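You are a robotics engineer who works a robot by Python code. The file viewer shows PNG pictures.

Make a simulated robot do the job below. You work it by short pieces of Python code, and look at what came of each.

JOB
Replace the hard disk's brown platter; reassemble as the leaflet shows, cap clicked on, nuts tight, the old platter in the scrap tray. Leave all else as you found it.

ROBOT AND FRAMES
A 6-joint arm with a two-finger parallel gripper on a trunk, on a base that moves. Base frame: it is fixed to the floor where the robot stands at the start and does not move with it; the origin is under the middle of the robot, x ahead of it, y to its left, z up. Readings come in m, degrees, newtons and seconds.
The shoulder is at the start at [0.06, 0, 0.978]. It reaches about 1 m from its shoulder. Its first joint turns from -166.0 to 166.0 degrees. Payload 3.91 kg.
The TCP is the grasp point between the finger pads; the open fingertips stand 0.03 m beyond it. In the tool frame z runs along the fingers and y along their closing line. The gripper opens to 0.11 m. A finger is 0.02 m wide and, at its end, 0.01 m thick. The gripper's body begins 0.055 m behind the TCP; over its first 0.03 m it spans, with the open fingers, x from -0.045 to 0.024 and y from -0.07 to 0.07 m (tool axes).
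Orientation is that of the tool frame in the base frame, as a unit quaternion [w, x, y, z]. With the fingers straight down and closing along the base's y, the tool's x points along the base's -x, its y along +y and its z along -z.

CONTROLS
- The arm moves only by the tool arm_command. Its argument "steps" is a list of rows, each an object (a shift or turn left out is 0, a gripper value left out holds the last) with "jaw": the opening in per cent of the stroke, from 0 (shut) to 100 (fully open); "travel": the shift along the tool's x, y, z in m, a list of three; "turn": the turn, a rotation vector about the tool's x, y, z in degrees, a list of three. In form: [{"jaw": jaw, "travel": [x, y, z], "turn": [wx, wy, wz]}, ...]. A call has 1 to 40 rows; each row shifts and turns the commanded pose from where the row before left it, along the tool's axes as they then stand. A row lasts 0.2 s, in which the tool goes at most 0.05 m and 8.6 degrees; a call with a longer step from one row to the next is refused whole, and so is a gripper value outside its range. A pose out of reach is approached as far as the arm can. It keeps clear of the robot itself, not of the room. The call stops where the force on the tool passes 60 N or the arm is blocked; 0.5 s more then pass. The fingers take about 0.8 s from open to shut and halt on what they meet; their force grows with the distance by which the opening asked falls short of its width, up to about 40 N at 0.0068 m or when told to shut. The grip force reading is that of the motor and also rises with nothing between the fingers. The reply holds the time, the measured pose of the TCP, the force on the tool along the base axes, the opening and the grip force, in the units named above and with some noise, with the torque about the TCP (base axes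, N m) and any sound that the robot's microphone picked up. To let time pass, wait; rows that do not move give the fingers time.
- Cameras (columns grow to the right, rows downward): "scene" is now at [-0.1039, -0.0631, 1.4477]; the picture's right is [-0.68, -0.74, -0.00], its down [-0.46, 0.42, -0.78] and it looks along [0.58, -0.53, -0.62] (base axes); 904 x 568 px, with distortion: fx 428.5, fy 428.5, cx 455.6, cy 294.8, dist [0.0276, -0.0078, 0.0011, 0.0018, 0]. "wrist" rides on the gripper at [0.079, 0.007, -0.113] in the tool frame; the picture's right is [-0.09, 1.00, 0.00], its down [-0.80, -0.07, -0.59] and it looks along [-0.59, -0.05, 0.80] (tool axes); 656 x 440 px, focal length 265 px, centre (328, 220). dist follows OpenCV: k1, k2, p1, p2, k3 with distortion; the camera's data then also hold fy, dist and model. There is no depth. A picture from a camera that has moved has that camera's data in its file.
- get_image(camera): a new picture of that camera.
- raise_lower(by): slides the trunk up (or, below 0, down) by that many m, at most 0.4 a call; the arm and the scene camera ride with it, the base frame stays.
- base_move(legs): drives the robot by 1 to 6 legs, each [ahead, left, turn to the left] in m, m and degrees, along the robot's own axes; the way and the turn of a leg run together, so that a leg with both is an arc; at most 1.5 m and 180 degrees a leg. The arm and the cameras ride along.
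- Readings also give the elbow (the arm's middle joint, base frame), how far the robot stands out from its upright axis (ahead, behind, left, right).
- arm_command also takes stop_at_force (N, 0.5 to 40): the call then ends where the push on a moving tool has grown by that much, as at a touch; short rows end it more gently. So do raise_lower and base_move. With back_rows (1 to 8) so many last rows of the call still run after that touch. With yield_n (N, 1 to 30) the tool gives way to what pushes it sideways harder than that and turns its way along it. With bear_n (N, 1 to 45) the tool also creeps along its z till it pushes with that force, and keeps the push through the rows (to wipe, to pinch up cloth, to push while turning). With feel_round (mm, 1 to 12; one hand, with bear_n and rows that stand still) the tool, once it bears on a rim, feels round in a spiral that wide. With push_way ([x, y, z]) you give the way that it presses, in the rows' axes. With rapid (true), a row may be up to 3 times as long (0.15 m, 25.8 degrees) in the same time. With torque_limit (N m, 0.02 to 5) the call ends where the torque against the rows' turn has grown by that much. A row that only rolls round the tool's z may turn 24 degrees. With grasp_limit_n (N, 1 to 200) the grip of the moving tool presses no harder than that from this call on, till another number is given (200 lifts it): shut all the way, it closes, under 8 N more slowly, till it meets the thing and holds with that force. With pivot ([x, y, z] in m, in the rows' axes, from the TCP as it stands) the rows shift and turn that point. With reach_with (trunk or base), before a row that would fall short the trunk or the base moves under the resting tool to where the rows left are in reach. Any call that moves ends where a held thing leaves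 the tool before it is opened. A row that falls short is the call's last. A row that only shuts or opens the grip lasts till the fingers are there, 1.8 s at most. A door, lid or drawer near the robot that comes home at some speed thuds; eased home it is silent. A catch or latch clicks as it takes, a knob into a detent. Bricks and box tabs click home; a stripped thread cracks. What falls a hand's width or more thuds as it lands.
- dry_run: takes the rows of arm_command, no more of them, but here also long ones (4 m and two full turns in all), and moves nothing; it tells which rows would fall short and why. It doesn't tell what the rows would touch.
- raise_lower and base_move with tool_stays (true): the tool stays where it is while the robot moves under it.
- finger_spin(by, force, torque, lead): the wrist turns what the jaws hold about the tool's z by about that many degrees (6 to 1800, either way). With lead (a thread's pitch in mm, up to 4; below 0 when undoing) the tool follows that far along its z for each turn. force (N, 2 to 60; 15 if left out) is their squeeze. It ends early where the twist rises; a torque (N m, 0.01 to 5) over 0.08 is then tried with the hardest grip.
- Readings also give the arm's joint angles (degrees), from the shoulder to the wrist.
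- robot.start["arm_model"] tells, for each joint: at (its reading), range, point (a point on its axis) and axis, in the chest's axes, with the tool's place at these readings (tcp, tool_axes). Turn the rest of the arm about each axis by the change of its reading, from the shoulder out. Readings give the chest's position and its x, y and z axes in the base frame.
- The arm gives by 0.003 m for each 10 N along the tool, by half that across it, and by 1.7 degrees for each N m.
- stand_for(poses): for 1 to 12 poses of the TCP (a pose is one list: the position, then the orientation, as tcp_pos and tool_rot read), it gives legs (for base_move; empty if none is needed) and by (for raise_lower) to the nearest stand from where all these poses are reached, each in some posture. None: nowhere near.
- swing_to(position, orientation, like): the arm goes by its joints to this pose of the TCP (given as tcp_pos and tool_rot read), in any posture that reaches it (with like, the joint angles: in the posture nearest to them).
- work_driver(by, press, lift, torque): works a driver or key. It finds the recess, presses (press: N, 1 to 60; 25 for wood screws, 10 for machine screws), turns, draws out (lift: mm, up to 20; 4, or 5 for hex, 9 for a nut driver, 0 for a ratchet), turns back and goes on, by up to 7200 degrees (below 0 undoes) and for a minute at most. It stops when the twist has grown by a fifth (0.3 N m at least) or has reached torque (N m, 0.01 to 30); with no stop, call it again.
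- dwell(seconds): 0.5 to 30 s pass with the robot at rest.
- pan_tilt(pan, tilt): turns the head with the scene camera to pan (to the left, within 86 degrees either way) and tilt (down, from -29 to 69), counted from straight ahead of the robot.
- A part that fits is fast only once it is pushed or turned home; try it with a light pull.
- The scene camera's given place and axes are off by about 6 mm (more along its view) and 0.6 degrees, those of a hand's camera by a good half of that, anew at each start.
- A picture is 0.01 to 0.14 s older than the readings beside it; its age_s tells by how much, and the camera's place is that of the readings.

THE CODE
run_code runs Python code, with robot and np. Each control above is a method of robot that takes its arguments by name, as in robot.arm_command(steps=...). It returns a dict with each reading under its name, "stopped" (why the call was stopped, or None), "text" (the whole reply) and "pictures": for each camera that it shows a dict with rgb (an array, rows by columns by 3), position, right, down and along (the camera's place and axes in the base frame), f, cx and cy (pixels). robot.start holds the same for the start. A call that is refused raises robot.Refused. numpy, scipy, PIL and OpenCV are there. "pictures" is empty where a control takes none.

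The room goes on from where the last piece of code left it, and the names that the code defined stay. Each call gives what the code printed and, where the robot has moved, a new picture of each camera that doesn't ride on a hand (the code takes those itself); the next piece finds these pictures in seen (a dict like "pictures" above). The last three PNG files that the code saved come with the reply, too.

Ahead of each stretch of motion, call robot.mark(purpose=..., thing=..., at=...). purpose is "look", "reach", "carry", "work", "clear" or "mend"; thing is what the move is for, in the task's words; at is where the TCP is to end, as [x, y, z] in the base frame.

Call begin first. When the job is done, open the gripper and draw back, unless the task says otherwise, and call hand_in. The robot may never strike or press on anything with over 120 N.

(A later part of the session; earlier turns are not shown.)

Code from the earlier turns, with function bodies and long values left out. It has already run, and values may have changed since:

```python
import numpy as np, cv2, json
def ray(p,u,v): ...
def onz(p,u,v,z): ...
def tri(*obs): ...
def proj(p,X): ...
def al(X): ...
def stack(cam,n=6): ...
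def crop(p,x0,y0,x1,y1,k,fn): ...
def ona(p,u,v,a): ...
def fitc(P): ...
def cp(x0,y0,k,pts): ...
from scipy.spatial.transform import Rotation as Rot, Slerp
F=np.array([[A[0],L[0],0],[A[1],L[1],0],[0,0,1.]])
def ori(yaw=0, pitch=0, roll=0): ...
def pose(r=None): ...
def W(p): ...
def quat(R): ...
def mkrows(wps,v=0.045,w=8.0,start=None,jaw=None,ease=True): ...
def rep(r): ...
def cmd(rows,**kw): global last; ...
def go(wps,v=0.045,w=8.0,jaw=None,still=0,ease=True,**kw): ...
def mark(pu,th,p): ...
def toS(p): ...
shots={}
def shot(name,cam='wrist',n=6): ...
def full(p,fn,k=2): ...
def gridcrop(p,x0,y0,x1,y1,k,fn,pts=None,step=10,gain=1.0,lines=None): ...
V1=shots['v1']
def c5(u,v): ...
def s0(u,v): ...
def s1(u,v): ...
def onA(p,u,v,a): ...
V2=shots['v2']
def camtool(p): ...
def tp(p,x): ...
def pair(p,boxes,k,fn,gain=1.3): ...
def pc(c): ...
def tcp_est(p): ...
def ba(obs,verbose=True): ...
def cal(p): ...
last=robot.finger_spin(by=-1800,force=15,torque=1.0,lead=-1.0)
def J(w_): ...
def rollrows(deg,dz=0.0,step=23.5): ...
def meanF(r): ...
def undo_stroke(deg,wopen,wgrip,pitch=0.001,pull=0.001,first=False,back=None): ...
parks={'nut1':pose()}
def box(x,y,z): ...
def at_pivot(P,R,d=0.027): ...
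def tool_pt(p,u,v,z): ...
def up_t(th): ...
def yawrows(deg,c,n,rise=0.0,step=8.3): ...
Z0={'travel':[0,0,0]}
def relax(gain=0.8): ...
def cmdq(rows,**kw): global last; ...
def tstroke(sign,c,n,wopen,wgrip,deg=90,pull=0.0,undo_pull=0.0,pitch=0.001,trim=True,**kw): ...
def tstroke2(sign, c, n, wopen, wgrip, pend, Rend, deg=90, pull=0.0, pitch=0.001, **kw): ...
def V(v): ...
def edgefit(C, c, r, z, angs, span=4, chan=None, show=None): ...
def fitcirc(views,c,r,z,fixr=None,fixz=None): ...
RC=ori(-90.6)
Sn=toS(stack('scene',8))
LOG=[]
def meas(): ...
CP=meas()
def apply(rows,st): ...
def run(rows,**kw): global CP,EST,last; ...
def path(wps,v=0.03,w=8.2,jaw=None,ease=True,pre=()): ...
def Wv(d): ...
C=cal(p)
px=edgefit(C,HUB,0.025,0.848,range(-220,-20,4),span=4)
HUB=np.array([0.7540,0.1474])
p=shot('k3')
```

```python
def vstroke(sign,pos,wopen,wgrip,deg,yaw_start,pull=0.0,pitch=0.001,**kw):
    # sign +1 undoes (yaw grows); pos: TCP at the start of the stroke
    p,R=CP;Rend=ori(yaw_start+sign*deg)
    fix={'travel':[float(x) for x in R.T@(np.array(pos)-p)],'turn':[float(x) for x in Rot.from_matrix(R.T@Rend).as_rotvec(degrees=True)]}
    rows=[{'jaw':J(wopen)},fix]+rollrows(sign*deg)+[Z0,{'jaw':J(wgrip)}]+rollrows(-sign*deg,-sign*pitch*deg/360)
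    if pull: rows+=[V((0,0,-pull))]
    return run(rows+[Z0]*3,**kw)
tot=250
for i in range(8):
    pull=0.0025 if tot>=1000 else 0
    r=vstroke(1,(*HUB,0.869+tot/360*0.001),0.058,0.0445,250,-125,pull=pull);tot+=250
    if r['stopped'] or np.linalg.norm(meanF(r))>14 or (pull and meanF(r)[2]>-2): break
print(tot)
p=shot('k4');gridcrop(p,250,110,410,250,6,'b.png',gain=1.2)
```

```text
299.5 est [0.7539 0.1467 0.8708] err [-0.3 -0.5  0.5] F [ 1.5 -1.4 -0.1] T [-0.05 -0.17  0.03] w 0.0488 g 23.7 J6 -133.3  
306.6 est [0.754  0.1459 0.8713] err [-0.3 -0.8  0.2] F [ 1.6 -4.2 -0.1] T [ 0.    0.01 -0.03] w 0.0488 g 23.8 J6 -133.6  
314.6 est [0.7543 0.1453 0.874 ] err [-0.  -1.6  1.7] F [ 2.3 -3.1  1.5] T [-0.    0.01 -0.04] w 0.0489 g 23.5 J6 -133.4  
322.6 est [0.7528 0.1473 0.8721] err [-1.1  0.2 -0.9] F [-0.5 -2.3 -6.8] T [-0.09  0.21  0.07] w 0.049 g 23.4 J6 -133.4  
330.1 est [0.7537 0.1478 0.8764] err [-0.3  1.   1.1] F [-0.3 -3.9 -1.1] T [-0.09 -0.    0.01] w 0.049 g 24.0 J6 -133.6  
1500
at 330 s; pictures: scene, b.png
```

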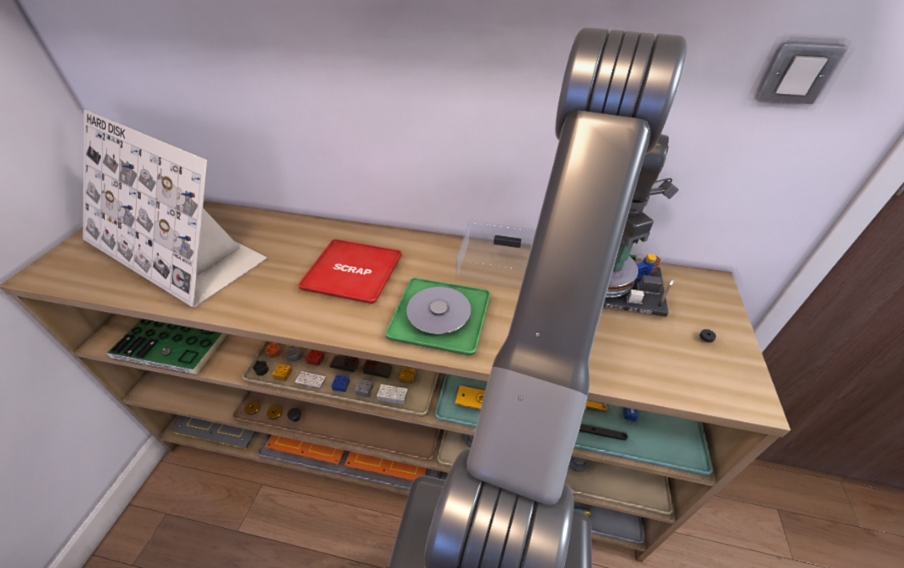

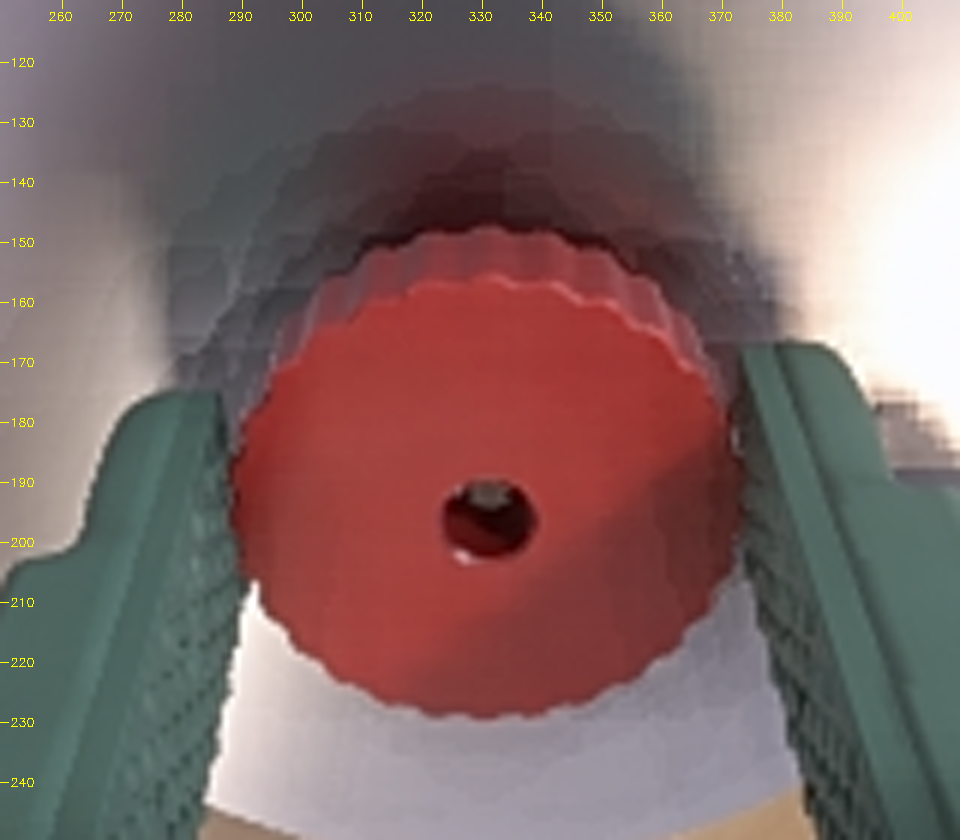

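```python
RN=np.array([0.555,0.27])
mark('carry','red clamp nut',(*RN,0.815))
r=run([V((0,0,-0.003))]*5,stop_at_force=6)
p=shot('k5');gridcrop(p,250,90,410,250,6,'b.png',gain=1.2)
if not r['stopped'] and 'touch' not in r['text']:
    run(path([((0.73,0.16,0.90),ori(125)),((0.60,0.245,0.875),ori(125)),((*RN,0.85),ori(125)),((*RN,0.824),ori(125))]))
    run([V((0,0,0.003))]*1+[V((0,0,0.0015))]*10+[V((0,0,0.0001))],stop_at_force=3,back_rows=1)
    parks['red']=EST;p=shot('k6');full(p,'a.png',2)
```

```text
331.6 est [0.7537 0.1485 0.8917] err [-0.2  0.8  0.7] F [ 0.4 -0.2 -0.2] T [-0.    0.04 -0.01] w 0.049 g 23.7 J6 -133.3  
334.1 est [0.5533 0.2703 0.8241] err [-1.7  0.3  0.1] F [-0.4  0.2 -0.9] T [0.   0.   0.01] w 0.049 g 23.6 J6 -120.2  
336.9 est [0.5554 0.2704 0.8109] err [1.1 0.2 5.5] F [-0.3  0.4 -2. ] T [0.   0.01 0.02] w 0.049 g 23.4 J6 -120.2  ['a touch in row 10; it went on from row 12']
at 337 s; pictures: scene, b.png, a.png
```

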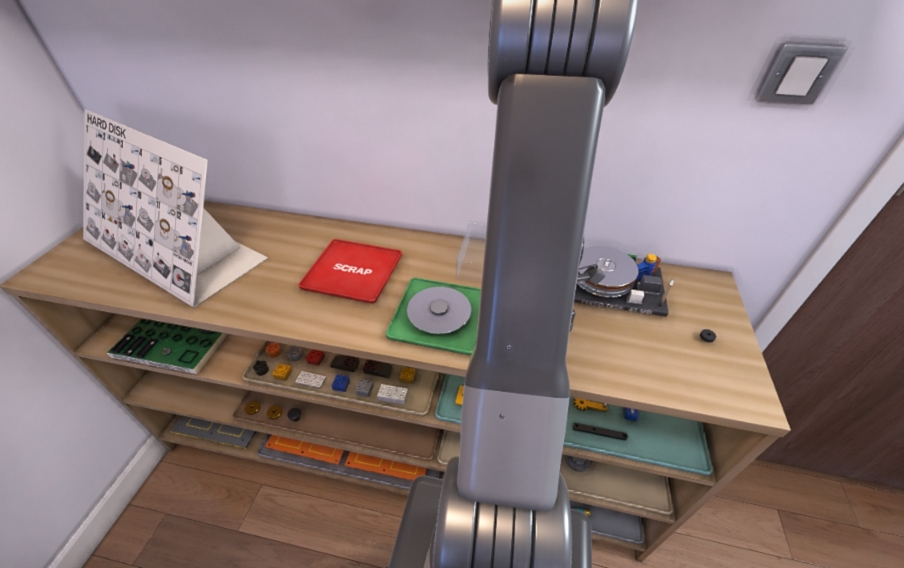

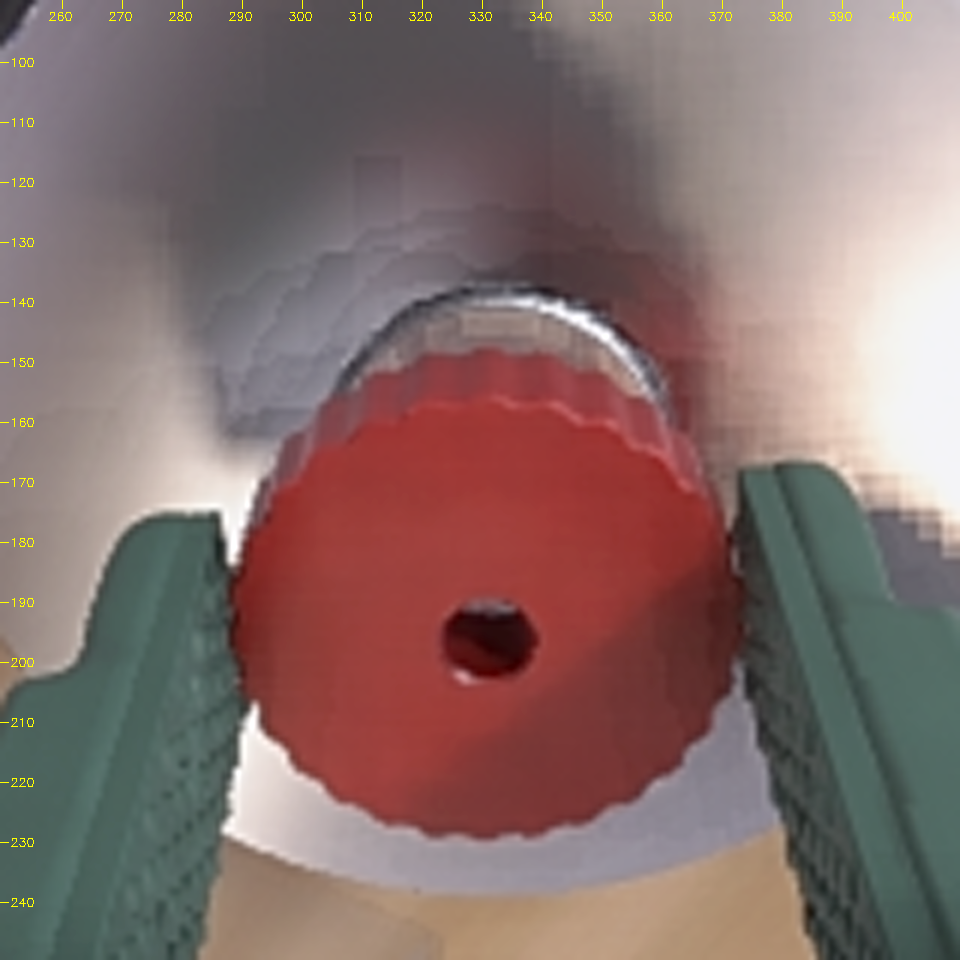

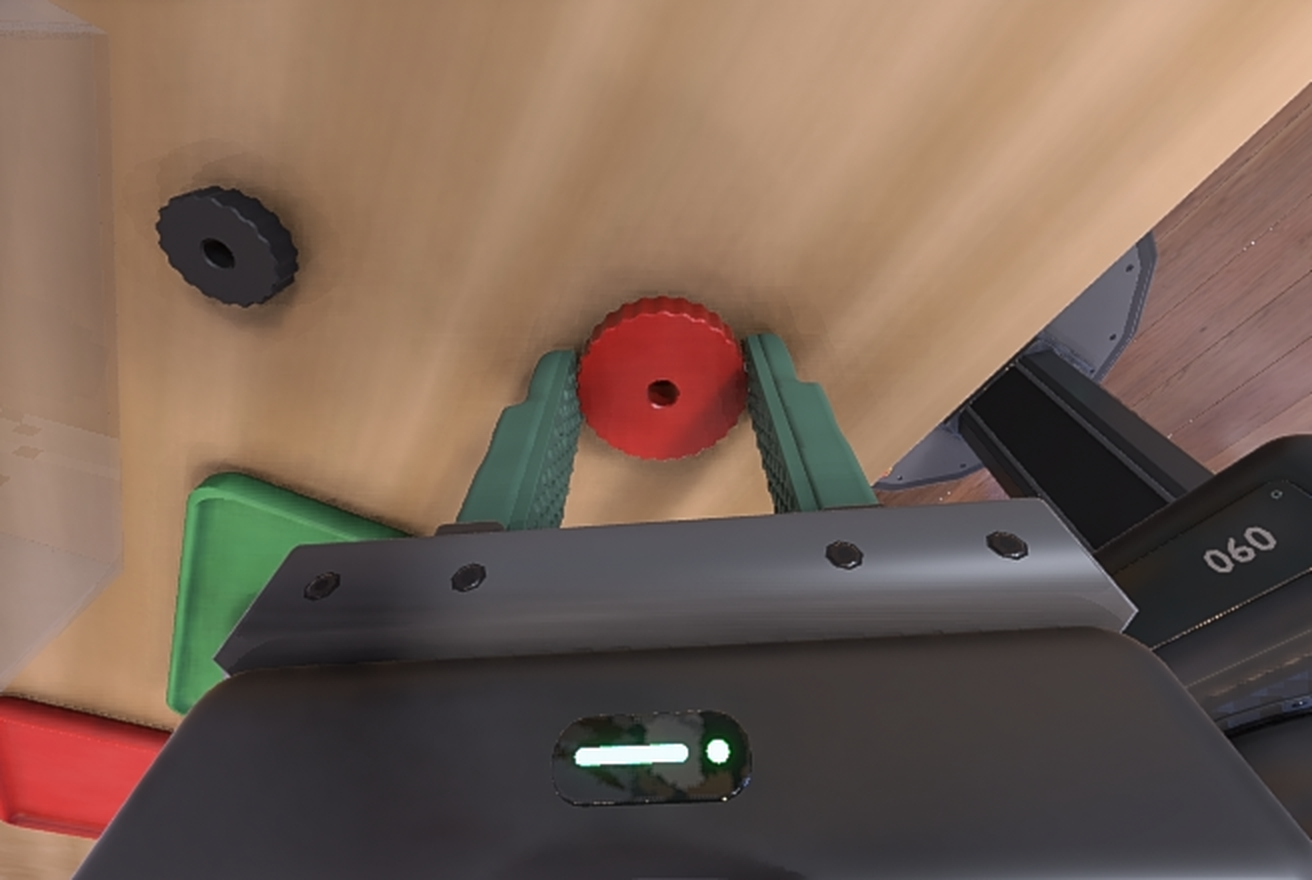

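```python
YP=122.0;RP=ori(YP);ex=RP[:,0].copy();ey=RP[:,1].copy()
def chord_tcp(c,d,z): return np.array([c[0],c[1],z])-ex*(d+0.01)
mark('clear','red clamp nut',(*RN,0.85))
run(path([((*RN,0.85),ori(125))],v=0.025,ease=False,pre=[{'jaw':J(0.064)}]))
T=chord_tcp(HUB,0.039,0.878)
mark('reach','top platter',T)
run(path([((0.60,0.25,0.885),ori(124)),(T+[-0.012,0.004,0.018],RP),(T,RP)],jaw=0.11))
p=shot('p1');full(p,'a.png',2)
def platfit(p,c,z,angs=range(0,360,3),span=3.5,fixz=None):
    C=cal(p);px=edgefit(C,c,0.065,z,angs,span=span)
    x,e=fitcirc([(C,px)],c,0.065,z,fixr=0.065,fixz=fixz);t,R=C['est'];zz=x[3] if fixz is None else fixz
    P=np.array([x[0],x[1],zz]);print('platter',P,'tool',R.T@(P-t),'n',len(px),'res',round(e,2));return P,R.T@(P-t)
platfit(p,HUB,0.836)
gridcrop(p,250,40,410,170,7,'b.png',gain=1.2)
```

```text
338.4 est [0.5539 0.2715 0.8502] err [-1.1  1.5  0.2] F [ 0.4 -0.1 -0.2] T [-0.01  0.   -0.02] w 0.0635 g 0.0 J6 -120.2  
340.7 est [0.7277 0.1899 0.8768] err [-0.3  1.  -1.2] F [ 0.2 -0.   0.1] T [ 0.06 -0.02  0.  ] w 0.1101 g 0.1 J6 -127.1  
platter [0.7528 0.1475 0.8362] tool [0.0493 0.0015 0.0405] n 81 res 0.1
at 341 s; pictures: scene, a.png, b.png
```

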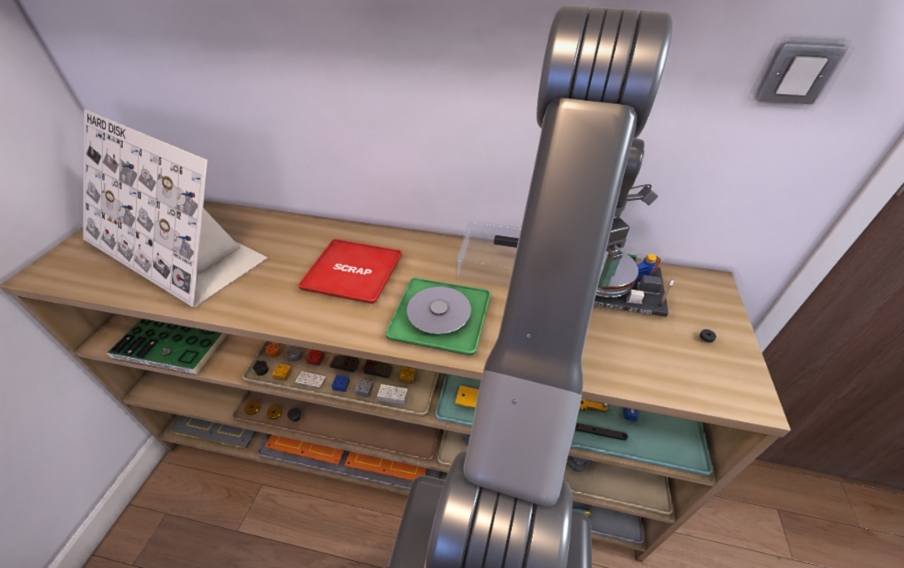

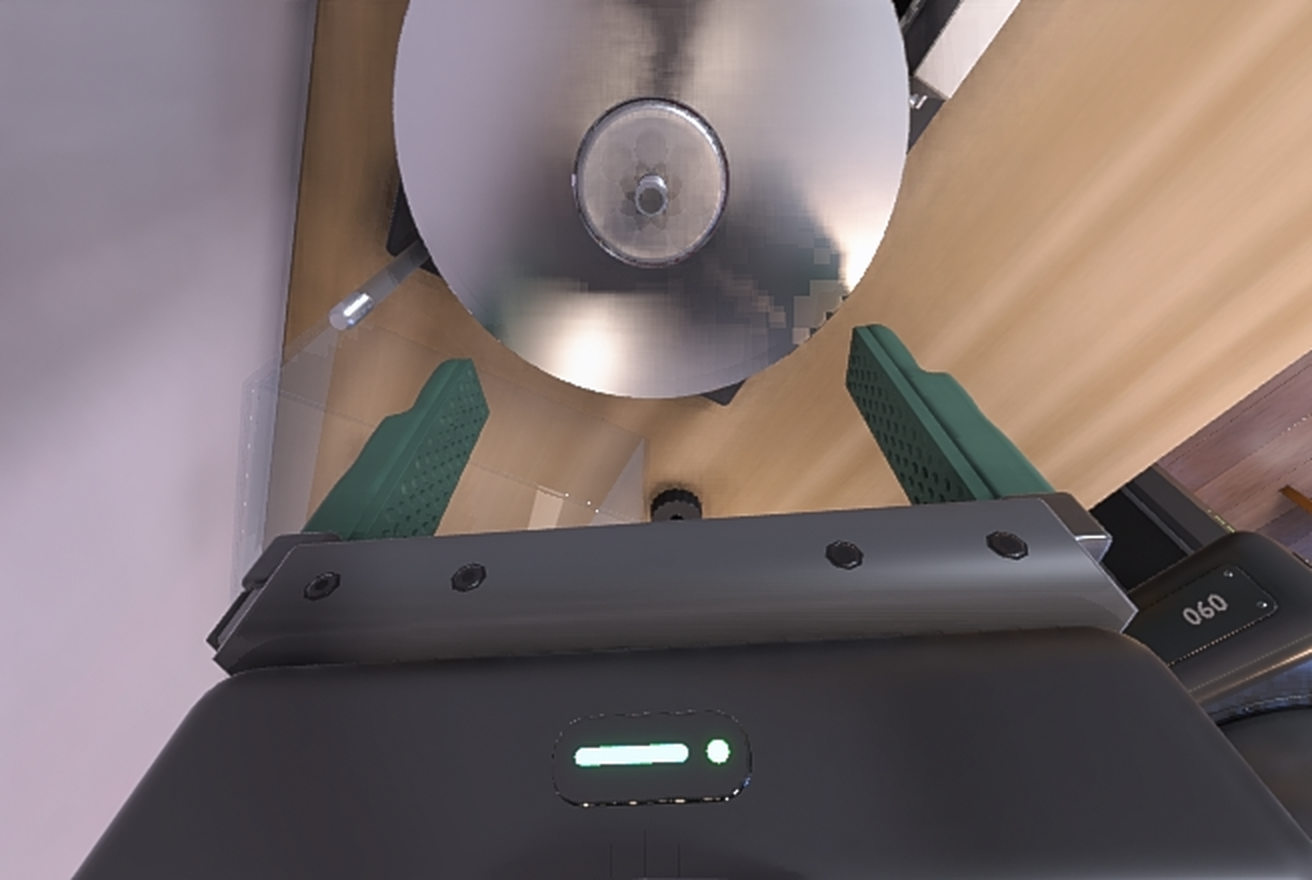

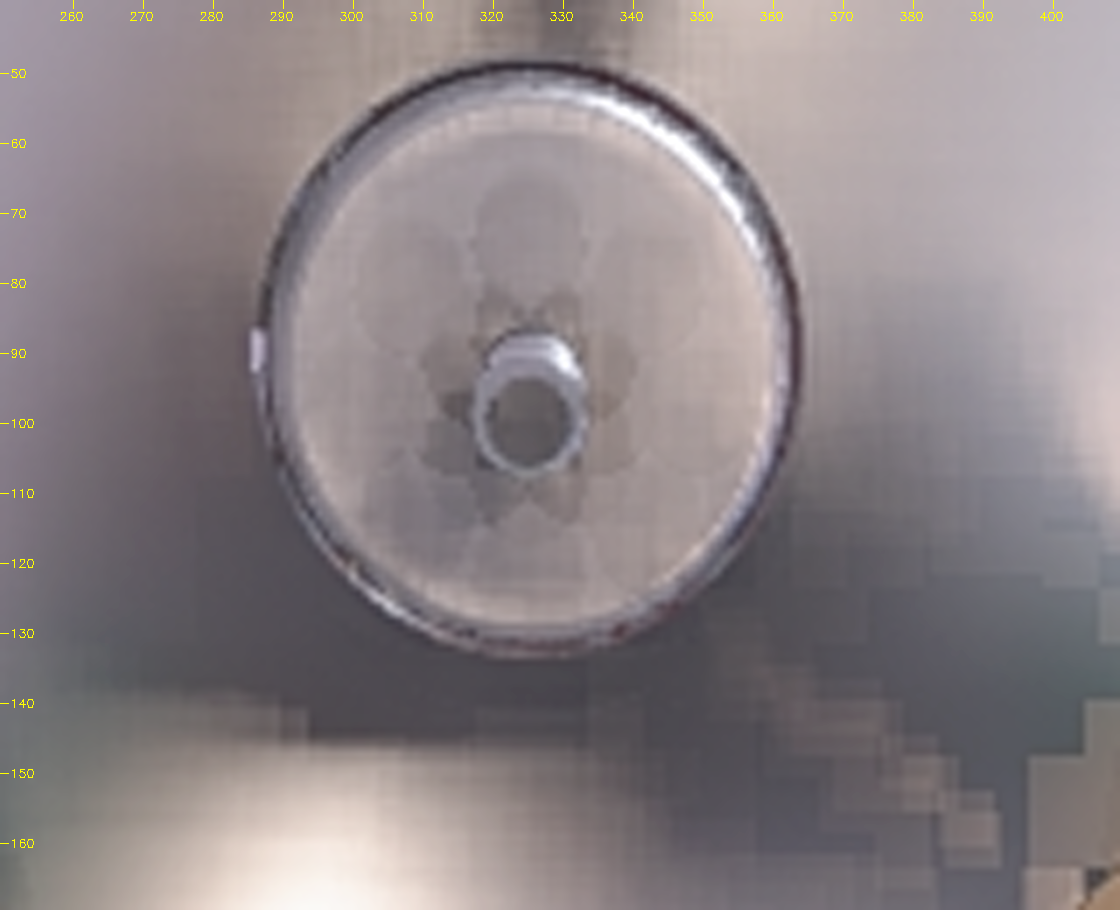

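```python
mark('reach','top platter',chord_tcp(HUB,0.0352,0.8595))
run([V((0.0003,0.0008,0.005)),V((0.0003,0.0005,0.005)),V((0.0004,0.0,0.004)),V((0.001,0,0.003)),V((0.001,0,0)),V((0.001,0,0)),Z0,Z0],stop_at_force=2.5)
p=shot('p2');full(p,'a.png',2);platfit(p,HUB,0.836)
pair(p,[(215,160,255,210),(410,140,450,190)],12,'b.png')
```

```text
342.4 est [0.7296 0.1854 0.8597] err [ 1.   0.2 -0.7] F [-2.  -0.2 -0.5] T [-0.   -0.02 -0.07] w 0.1102 g 0.1 J6 -127.5  
platter [0.7529 0.1477 0.8362] tool [0.0444 0.0003 0.0233] n 83 res 0.09
at 342 s; pictures: scene, a.png, b.png
```

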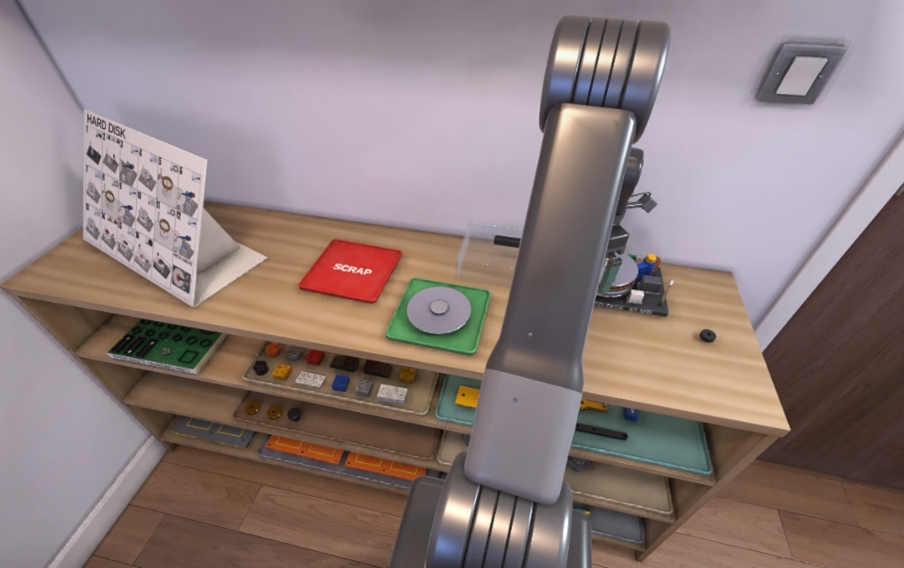

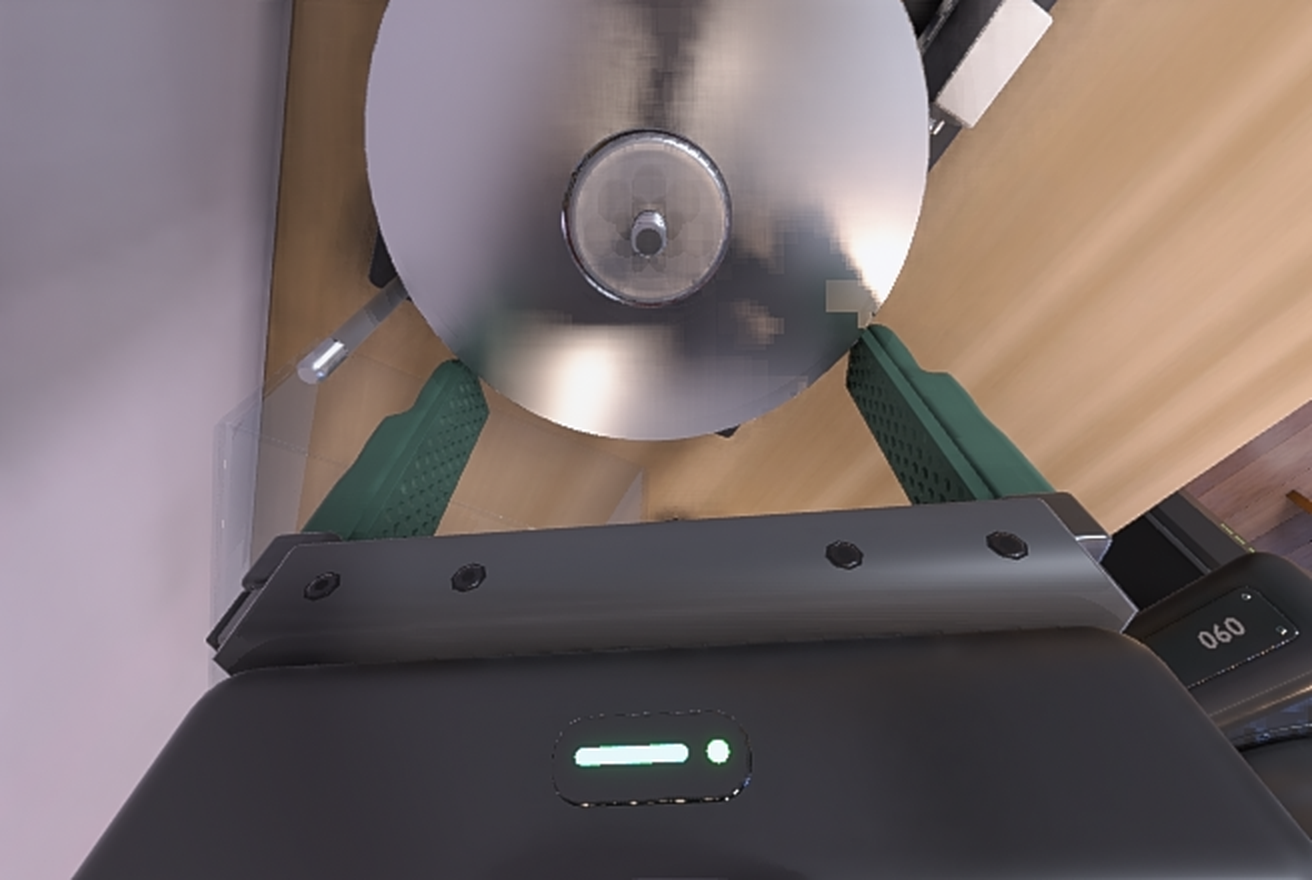

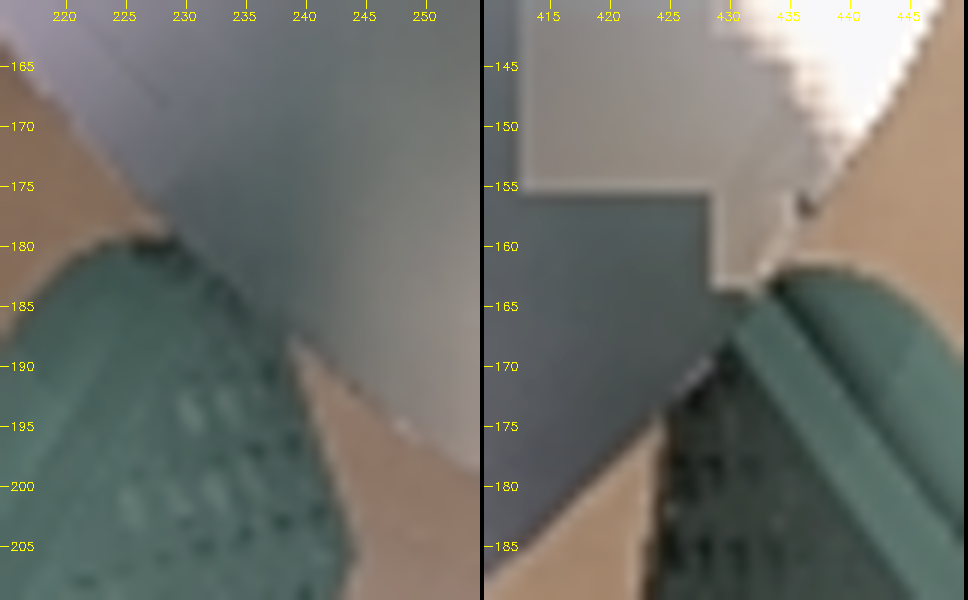

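```python
mark('work','top platter',EST[0])
run([{'jaw':J(0.106)},Z0,Z0,Z0])
p=shot('p3');platfit(p,HUB,0.836);print('tool force',EST[1].T@meanF(last))
```

```text
343.5 est [0.7286 0.1858 0.8595] err [-0.2  0.3 -0.8] F [-3.7  1.1 -0.1] T [ 0.08  0.07 -0.07] w 0.1071 g 7.9 J6 -127.3  
platter [0.7526 0.147  0.8361] tool [0.0457 0.0002 0.0233] n 71 res 0.08
tool force [-2.9018  2.5057  0.1332]
at 344 s; pictures: scene
```

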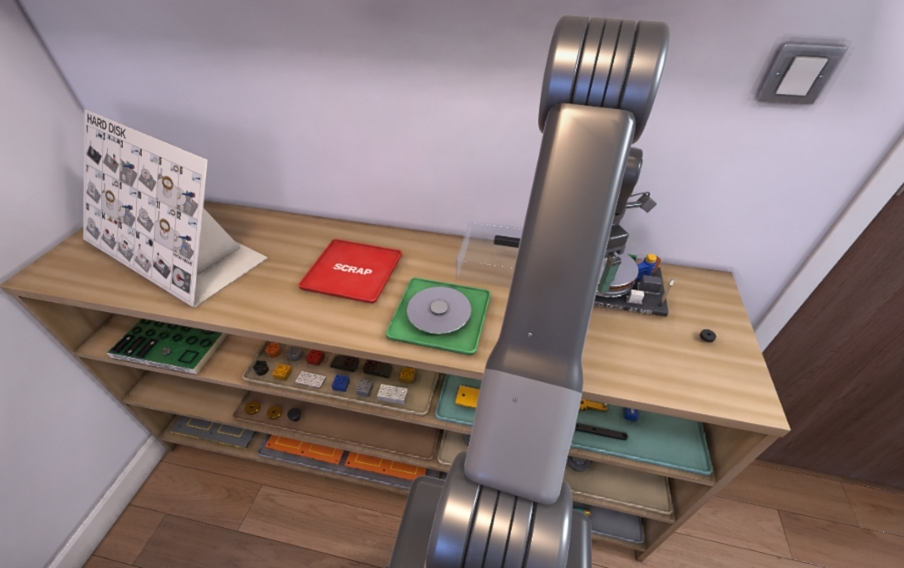

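```python
run([V((-0.0006,0.0003,0)),V((-0.0006,0,0)),Z0,Z0,Z0,Z0])
p=shot('p4');platfit(p,HUB,0.836);print('tool force',EST[1].T@meanF(last))
pair(p,[(215,160,255,210),(410,140,450,190),(275,55,375,160)],8,'b.png')
```

```text
344.8 est [0.7281 0.1865 0.8599] err [-0.1 -0.1 -0.1] F [-1.1  2.3  0. ] T [ 0.05  0.03 -0.03] w 0.1068 g 6.2 J6 -127.5  
platter [0.7526 0.1476 0.8364] tool [0.0459 0.0001 0.0235] n 78 res 0.1
tool force [-2.5137 -0.3225 -0.0266]
at 345 s; pictures: scene, b.png
```

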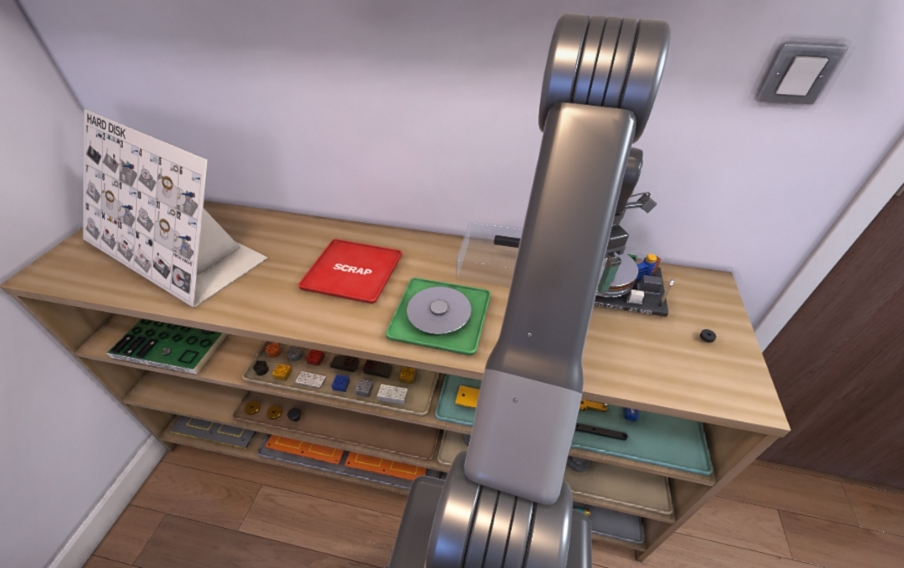

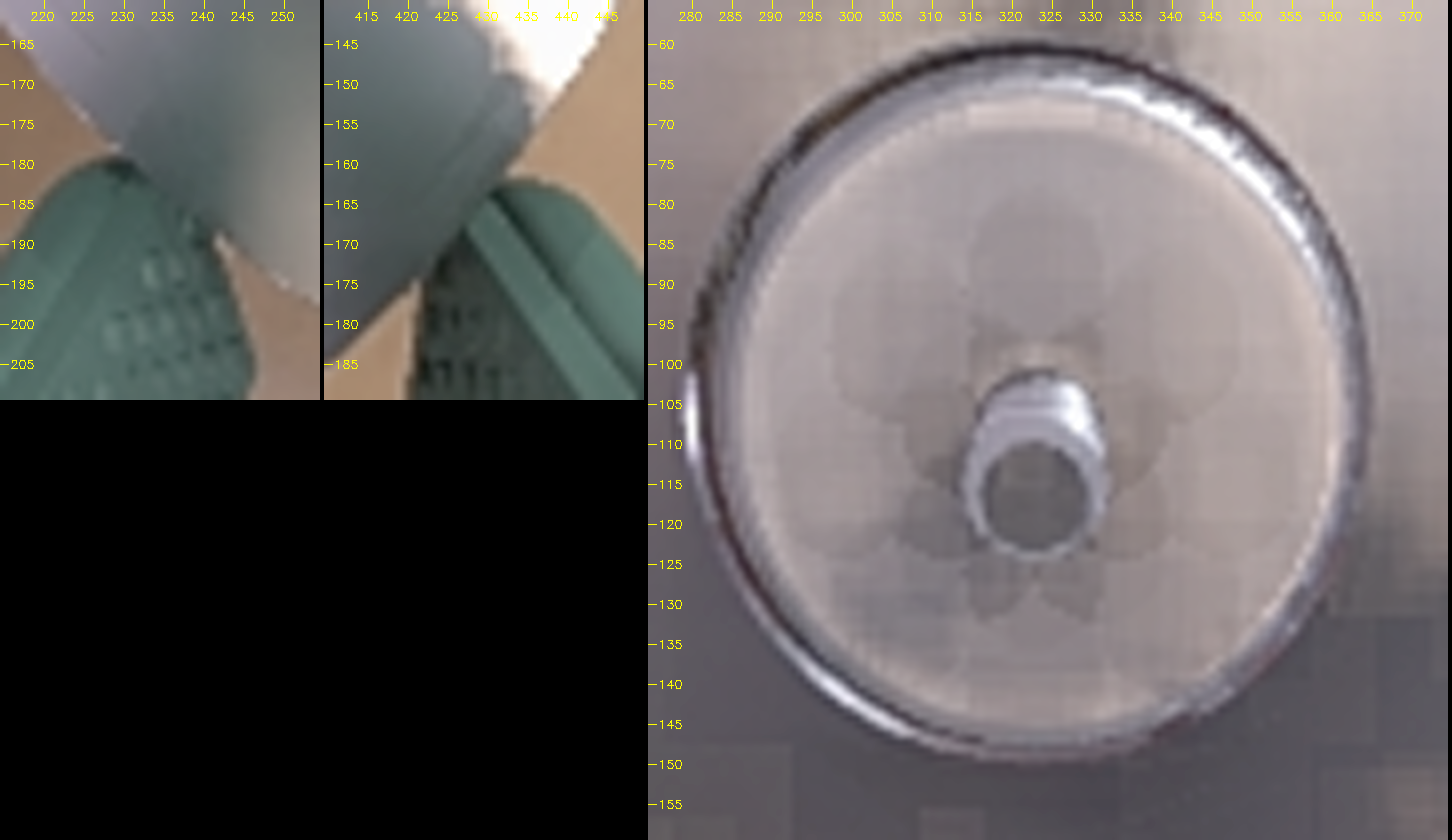

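```python
run([V((-0.0005,0,0)),V((-0.0005,0,0)),Z0,Z0,Z0,Z0])
p=shot('p5');platfit(p,HUB,0.836);print('tool force',EST[1].T@meanF(last))
```

```text
346.0 est [0.7277 0.1867 0.8608] err [ 0.1 -0.5  1. ] F [-1.4  0.7 -0.9] T [ 0.02  0.02 -0.03] w 0.1057 g 2.7 J6 -127.3 stopped in row 4: the held thing left the tool; the commanded pose is now the measured one ['stopped in row 4: the held thing left the tool; the commanded pose is now the measured one']
platter [0.7525 0.1474 0.8368] tool [ 0.0465 -0.      0.0239] n 64 res 0.11
tool force [-1.3632  0.7585  0.87  ]
at 346 s; pictures: scene
```

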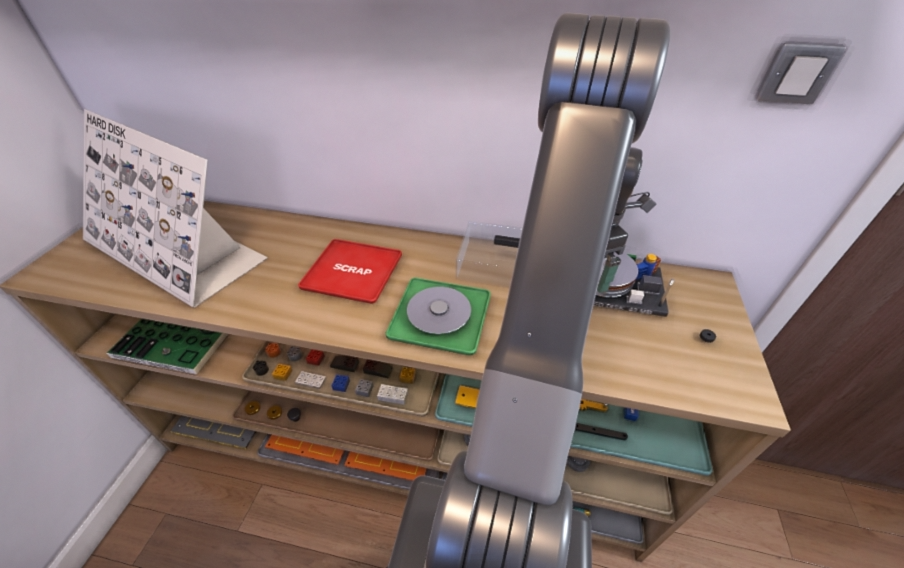

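```python
YP=135.0;RP=ori(YP);ex=RP[:,0].copy();ey=RP[:,1].copy()
PC=np.array([0.7526,0.1474])
T=chord_tcp(PC,0.037,0.8598)
mark('mend','top platter',T)
run(path([(T,RP)],v=0.004,w=5,jaw=0.11,ease=False))
run([V((0.001,0,0))]*7+[V((-0.0001,0,0))],stop_at_force=2.5,back_rows=1)
p=shot('p6');P,Pt=platfit(p,PC,0.836);print('tool force',EST[1].T@meanF(last),np.hypot(Pt[0]-0.01,0.055-abs(Pt[1])))
```

```text
347.6 est [0.719  0.1807 0.859 ] err [-0.3  0.  -0.8] F [-0.2  0.2  0.8] T [-0.    0.01 -0.01] w 0.1094 g 0.0 J6 -140.6  
349.8 est [0.7218 0.1781 0.8584] err [-2.1  2.5 -1. ] F [-1.5 -0.6 -0.4] T [ 0.01  0.04 -0.09] w 0.1097 g 0.6 J6 -140.7  ['a touch in row 7; it went on from row 8']
platter [0.7527 0.1467 0.8358] tool [0.0442 0.0001 0.0224] n 84 res 0.09
tool force [-0.6227  1.4314  0.4042] 0.06463211911636152
at 350 s; pictures: scene
```

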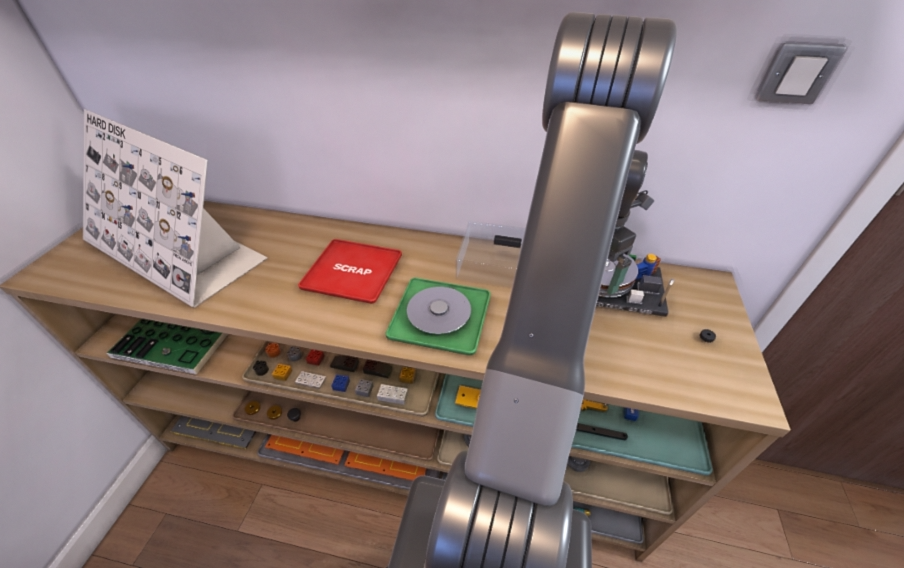

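```python
run([V((0.0005,0.0004,0)),{'jaw':J(0.104)},Z0,Z0,Z0])
p=shot('p7');P,Pt=platfit(p,PC,0.836);print('tool force',EST[1].T@meanF(last))
run([V((-0.0007,0,0)),V((-0.0007,0,0)),Z0,Z0,Z0,Z0])
p=shot('p8');P,Pt=platfit(p,PC,0.836);print('tool force',EST[1].T@meanF(last))
```

```text
351.3 est [0.7201 0.1805 0.8585] err [-1.   2.3 -0.2] F [-6.3  3.9  0.6] T [ 0.03  0.16 -0.03] w 0.1062 g 12.0 J6 -140.8  
platter [0.7529 0.1478 0.8369] tool [ 0.0464 -0.0003  0.0213] n 83 res 0.11
tool force [-7.2624  1.7138 -0.5125]
352.6 est [0.7205 0.18   0.8582] err [ 0.3  0.2 -0.3] F [-3.9  2.8  0.2] T [ 0.07  0.09 -0.01] w 0.1062 g 12.2 J6 -140.8  
platter [0.7535 0.1473 0.8367] tool [ 0.0465 -0.0003  0.0214] n 84 res 0.14
tool force [-4.7046  0.7932 -0.1696]
at 353 s; pictures: scene
```

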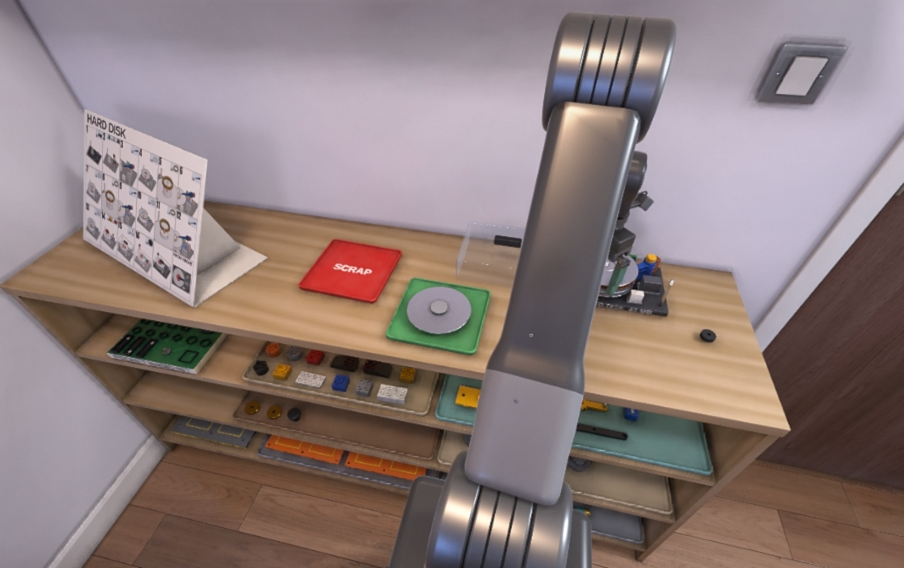

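```python
run([V((-0.0006,0,0)),V((-0.0006,0,0)),Z0,Z0,Z0,Z0])
p=shot('p9');P,Pt=platfit(p,PC,0.836);print('tool force',EST[1].T@meanF(last))
```

```text
353.9 est [0.7199 0.1804 0.8581] err [ 0.4 -0.1 -0.1] F [-3.3  1.5 -0.3] T [ 0.02  0.08 -0.02] w 0.1056 g 10.3 J6 -140.7  
platter [0.753  0.1475 0.8365] tool [ 0.0467 -0.0003  0.0216] n 85 res 0.14
tool force [-3.4143  1.2588  0.2843]
at 354 s; pictures: scene
```

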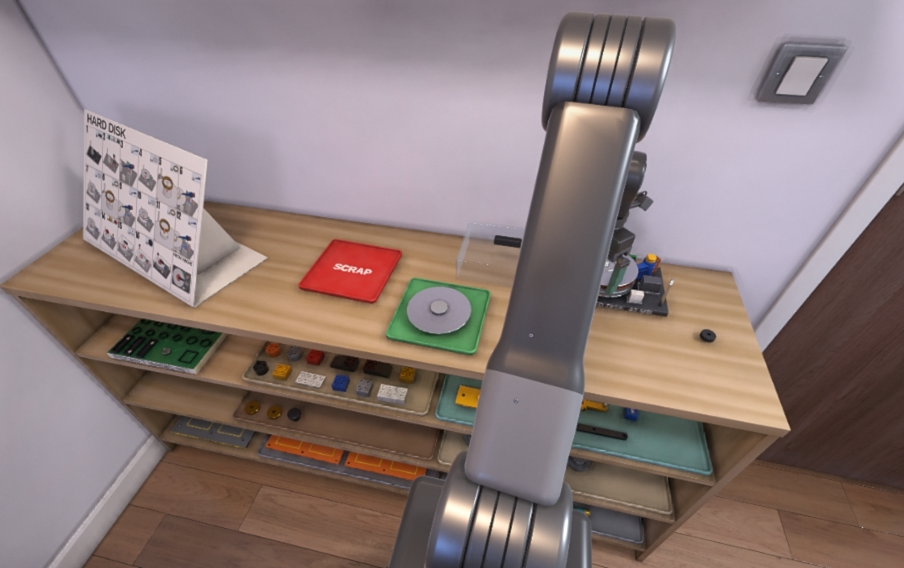

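```python
print(tri((cal(shots['v6']),176.5,118.5),(cal(V1),283.7,242.2),(cal(V2),356.8,246.2),(cal(shots['r1']),222.5,242.5)))
PV=np.array([0.786,0.055])
p0=CP[0]
mark('clear','top platter',p0+[0,0,0.045])
run(path([(p0-ex*0.003+[0,0,0.003],RP),(p0-ex*0.004+[0,0,0.045],RP)],v=0.02,ease=False,pre=[{'jaw':100.0}]))
TC=10
hov=at_pivot((*PV,0.868),ori(0,TC))
mark('reach','yellow cap',hov[0])
run(path([((0.725,0.13,0.92),ori(75,4)),((0.765,0.07,0.915),ori(15,TC)),hov],jaw=0.036))
p=shot('y1');full(p,'a.png',2);gridcrop(p,250,110,410,260,6,'b.png',gain=1.2);print(last['stands out'])
```

```text
(array([0.7877, 0.0543, 0.8466]), [0.0005081091727941789, 5.96868124557757e-05, 0.0006171267117731314, 0.0009714135129109855])
355.6 est [0.7173 0.1825 0.9036] err [ 0.  -0.6  0.3] F [ 0.3 -0.3 -0.3] T [ 0.   -0.01 -0.01] w 0.1098 g 0.1 J6 -140.7  
359.6 est [0.782  0.0544 0.8938] err [ 0.7 -0.6 -0.8] F [ 0.1  0.8 -0.4] T [-0.03 -0.02  0.  ] w 0.0357 g 0.2 J6 -18.0  
[0.725, 0.28, 0.28, 0.304]
at 360 s; pictures: scene, a.png, b.png
```

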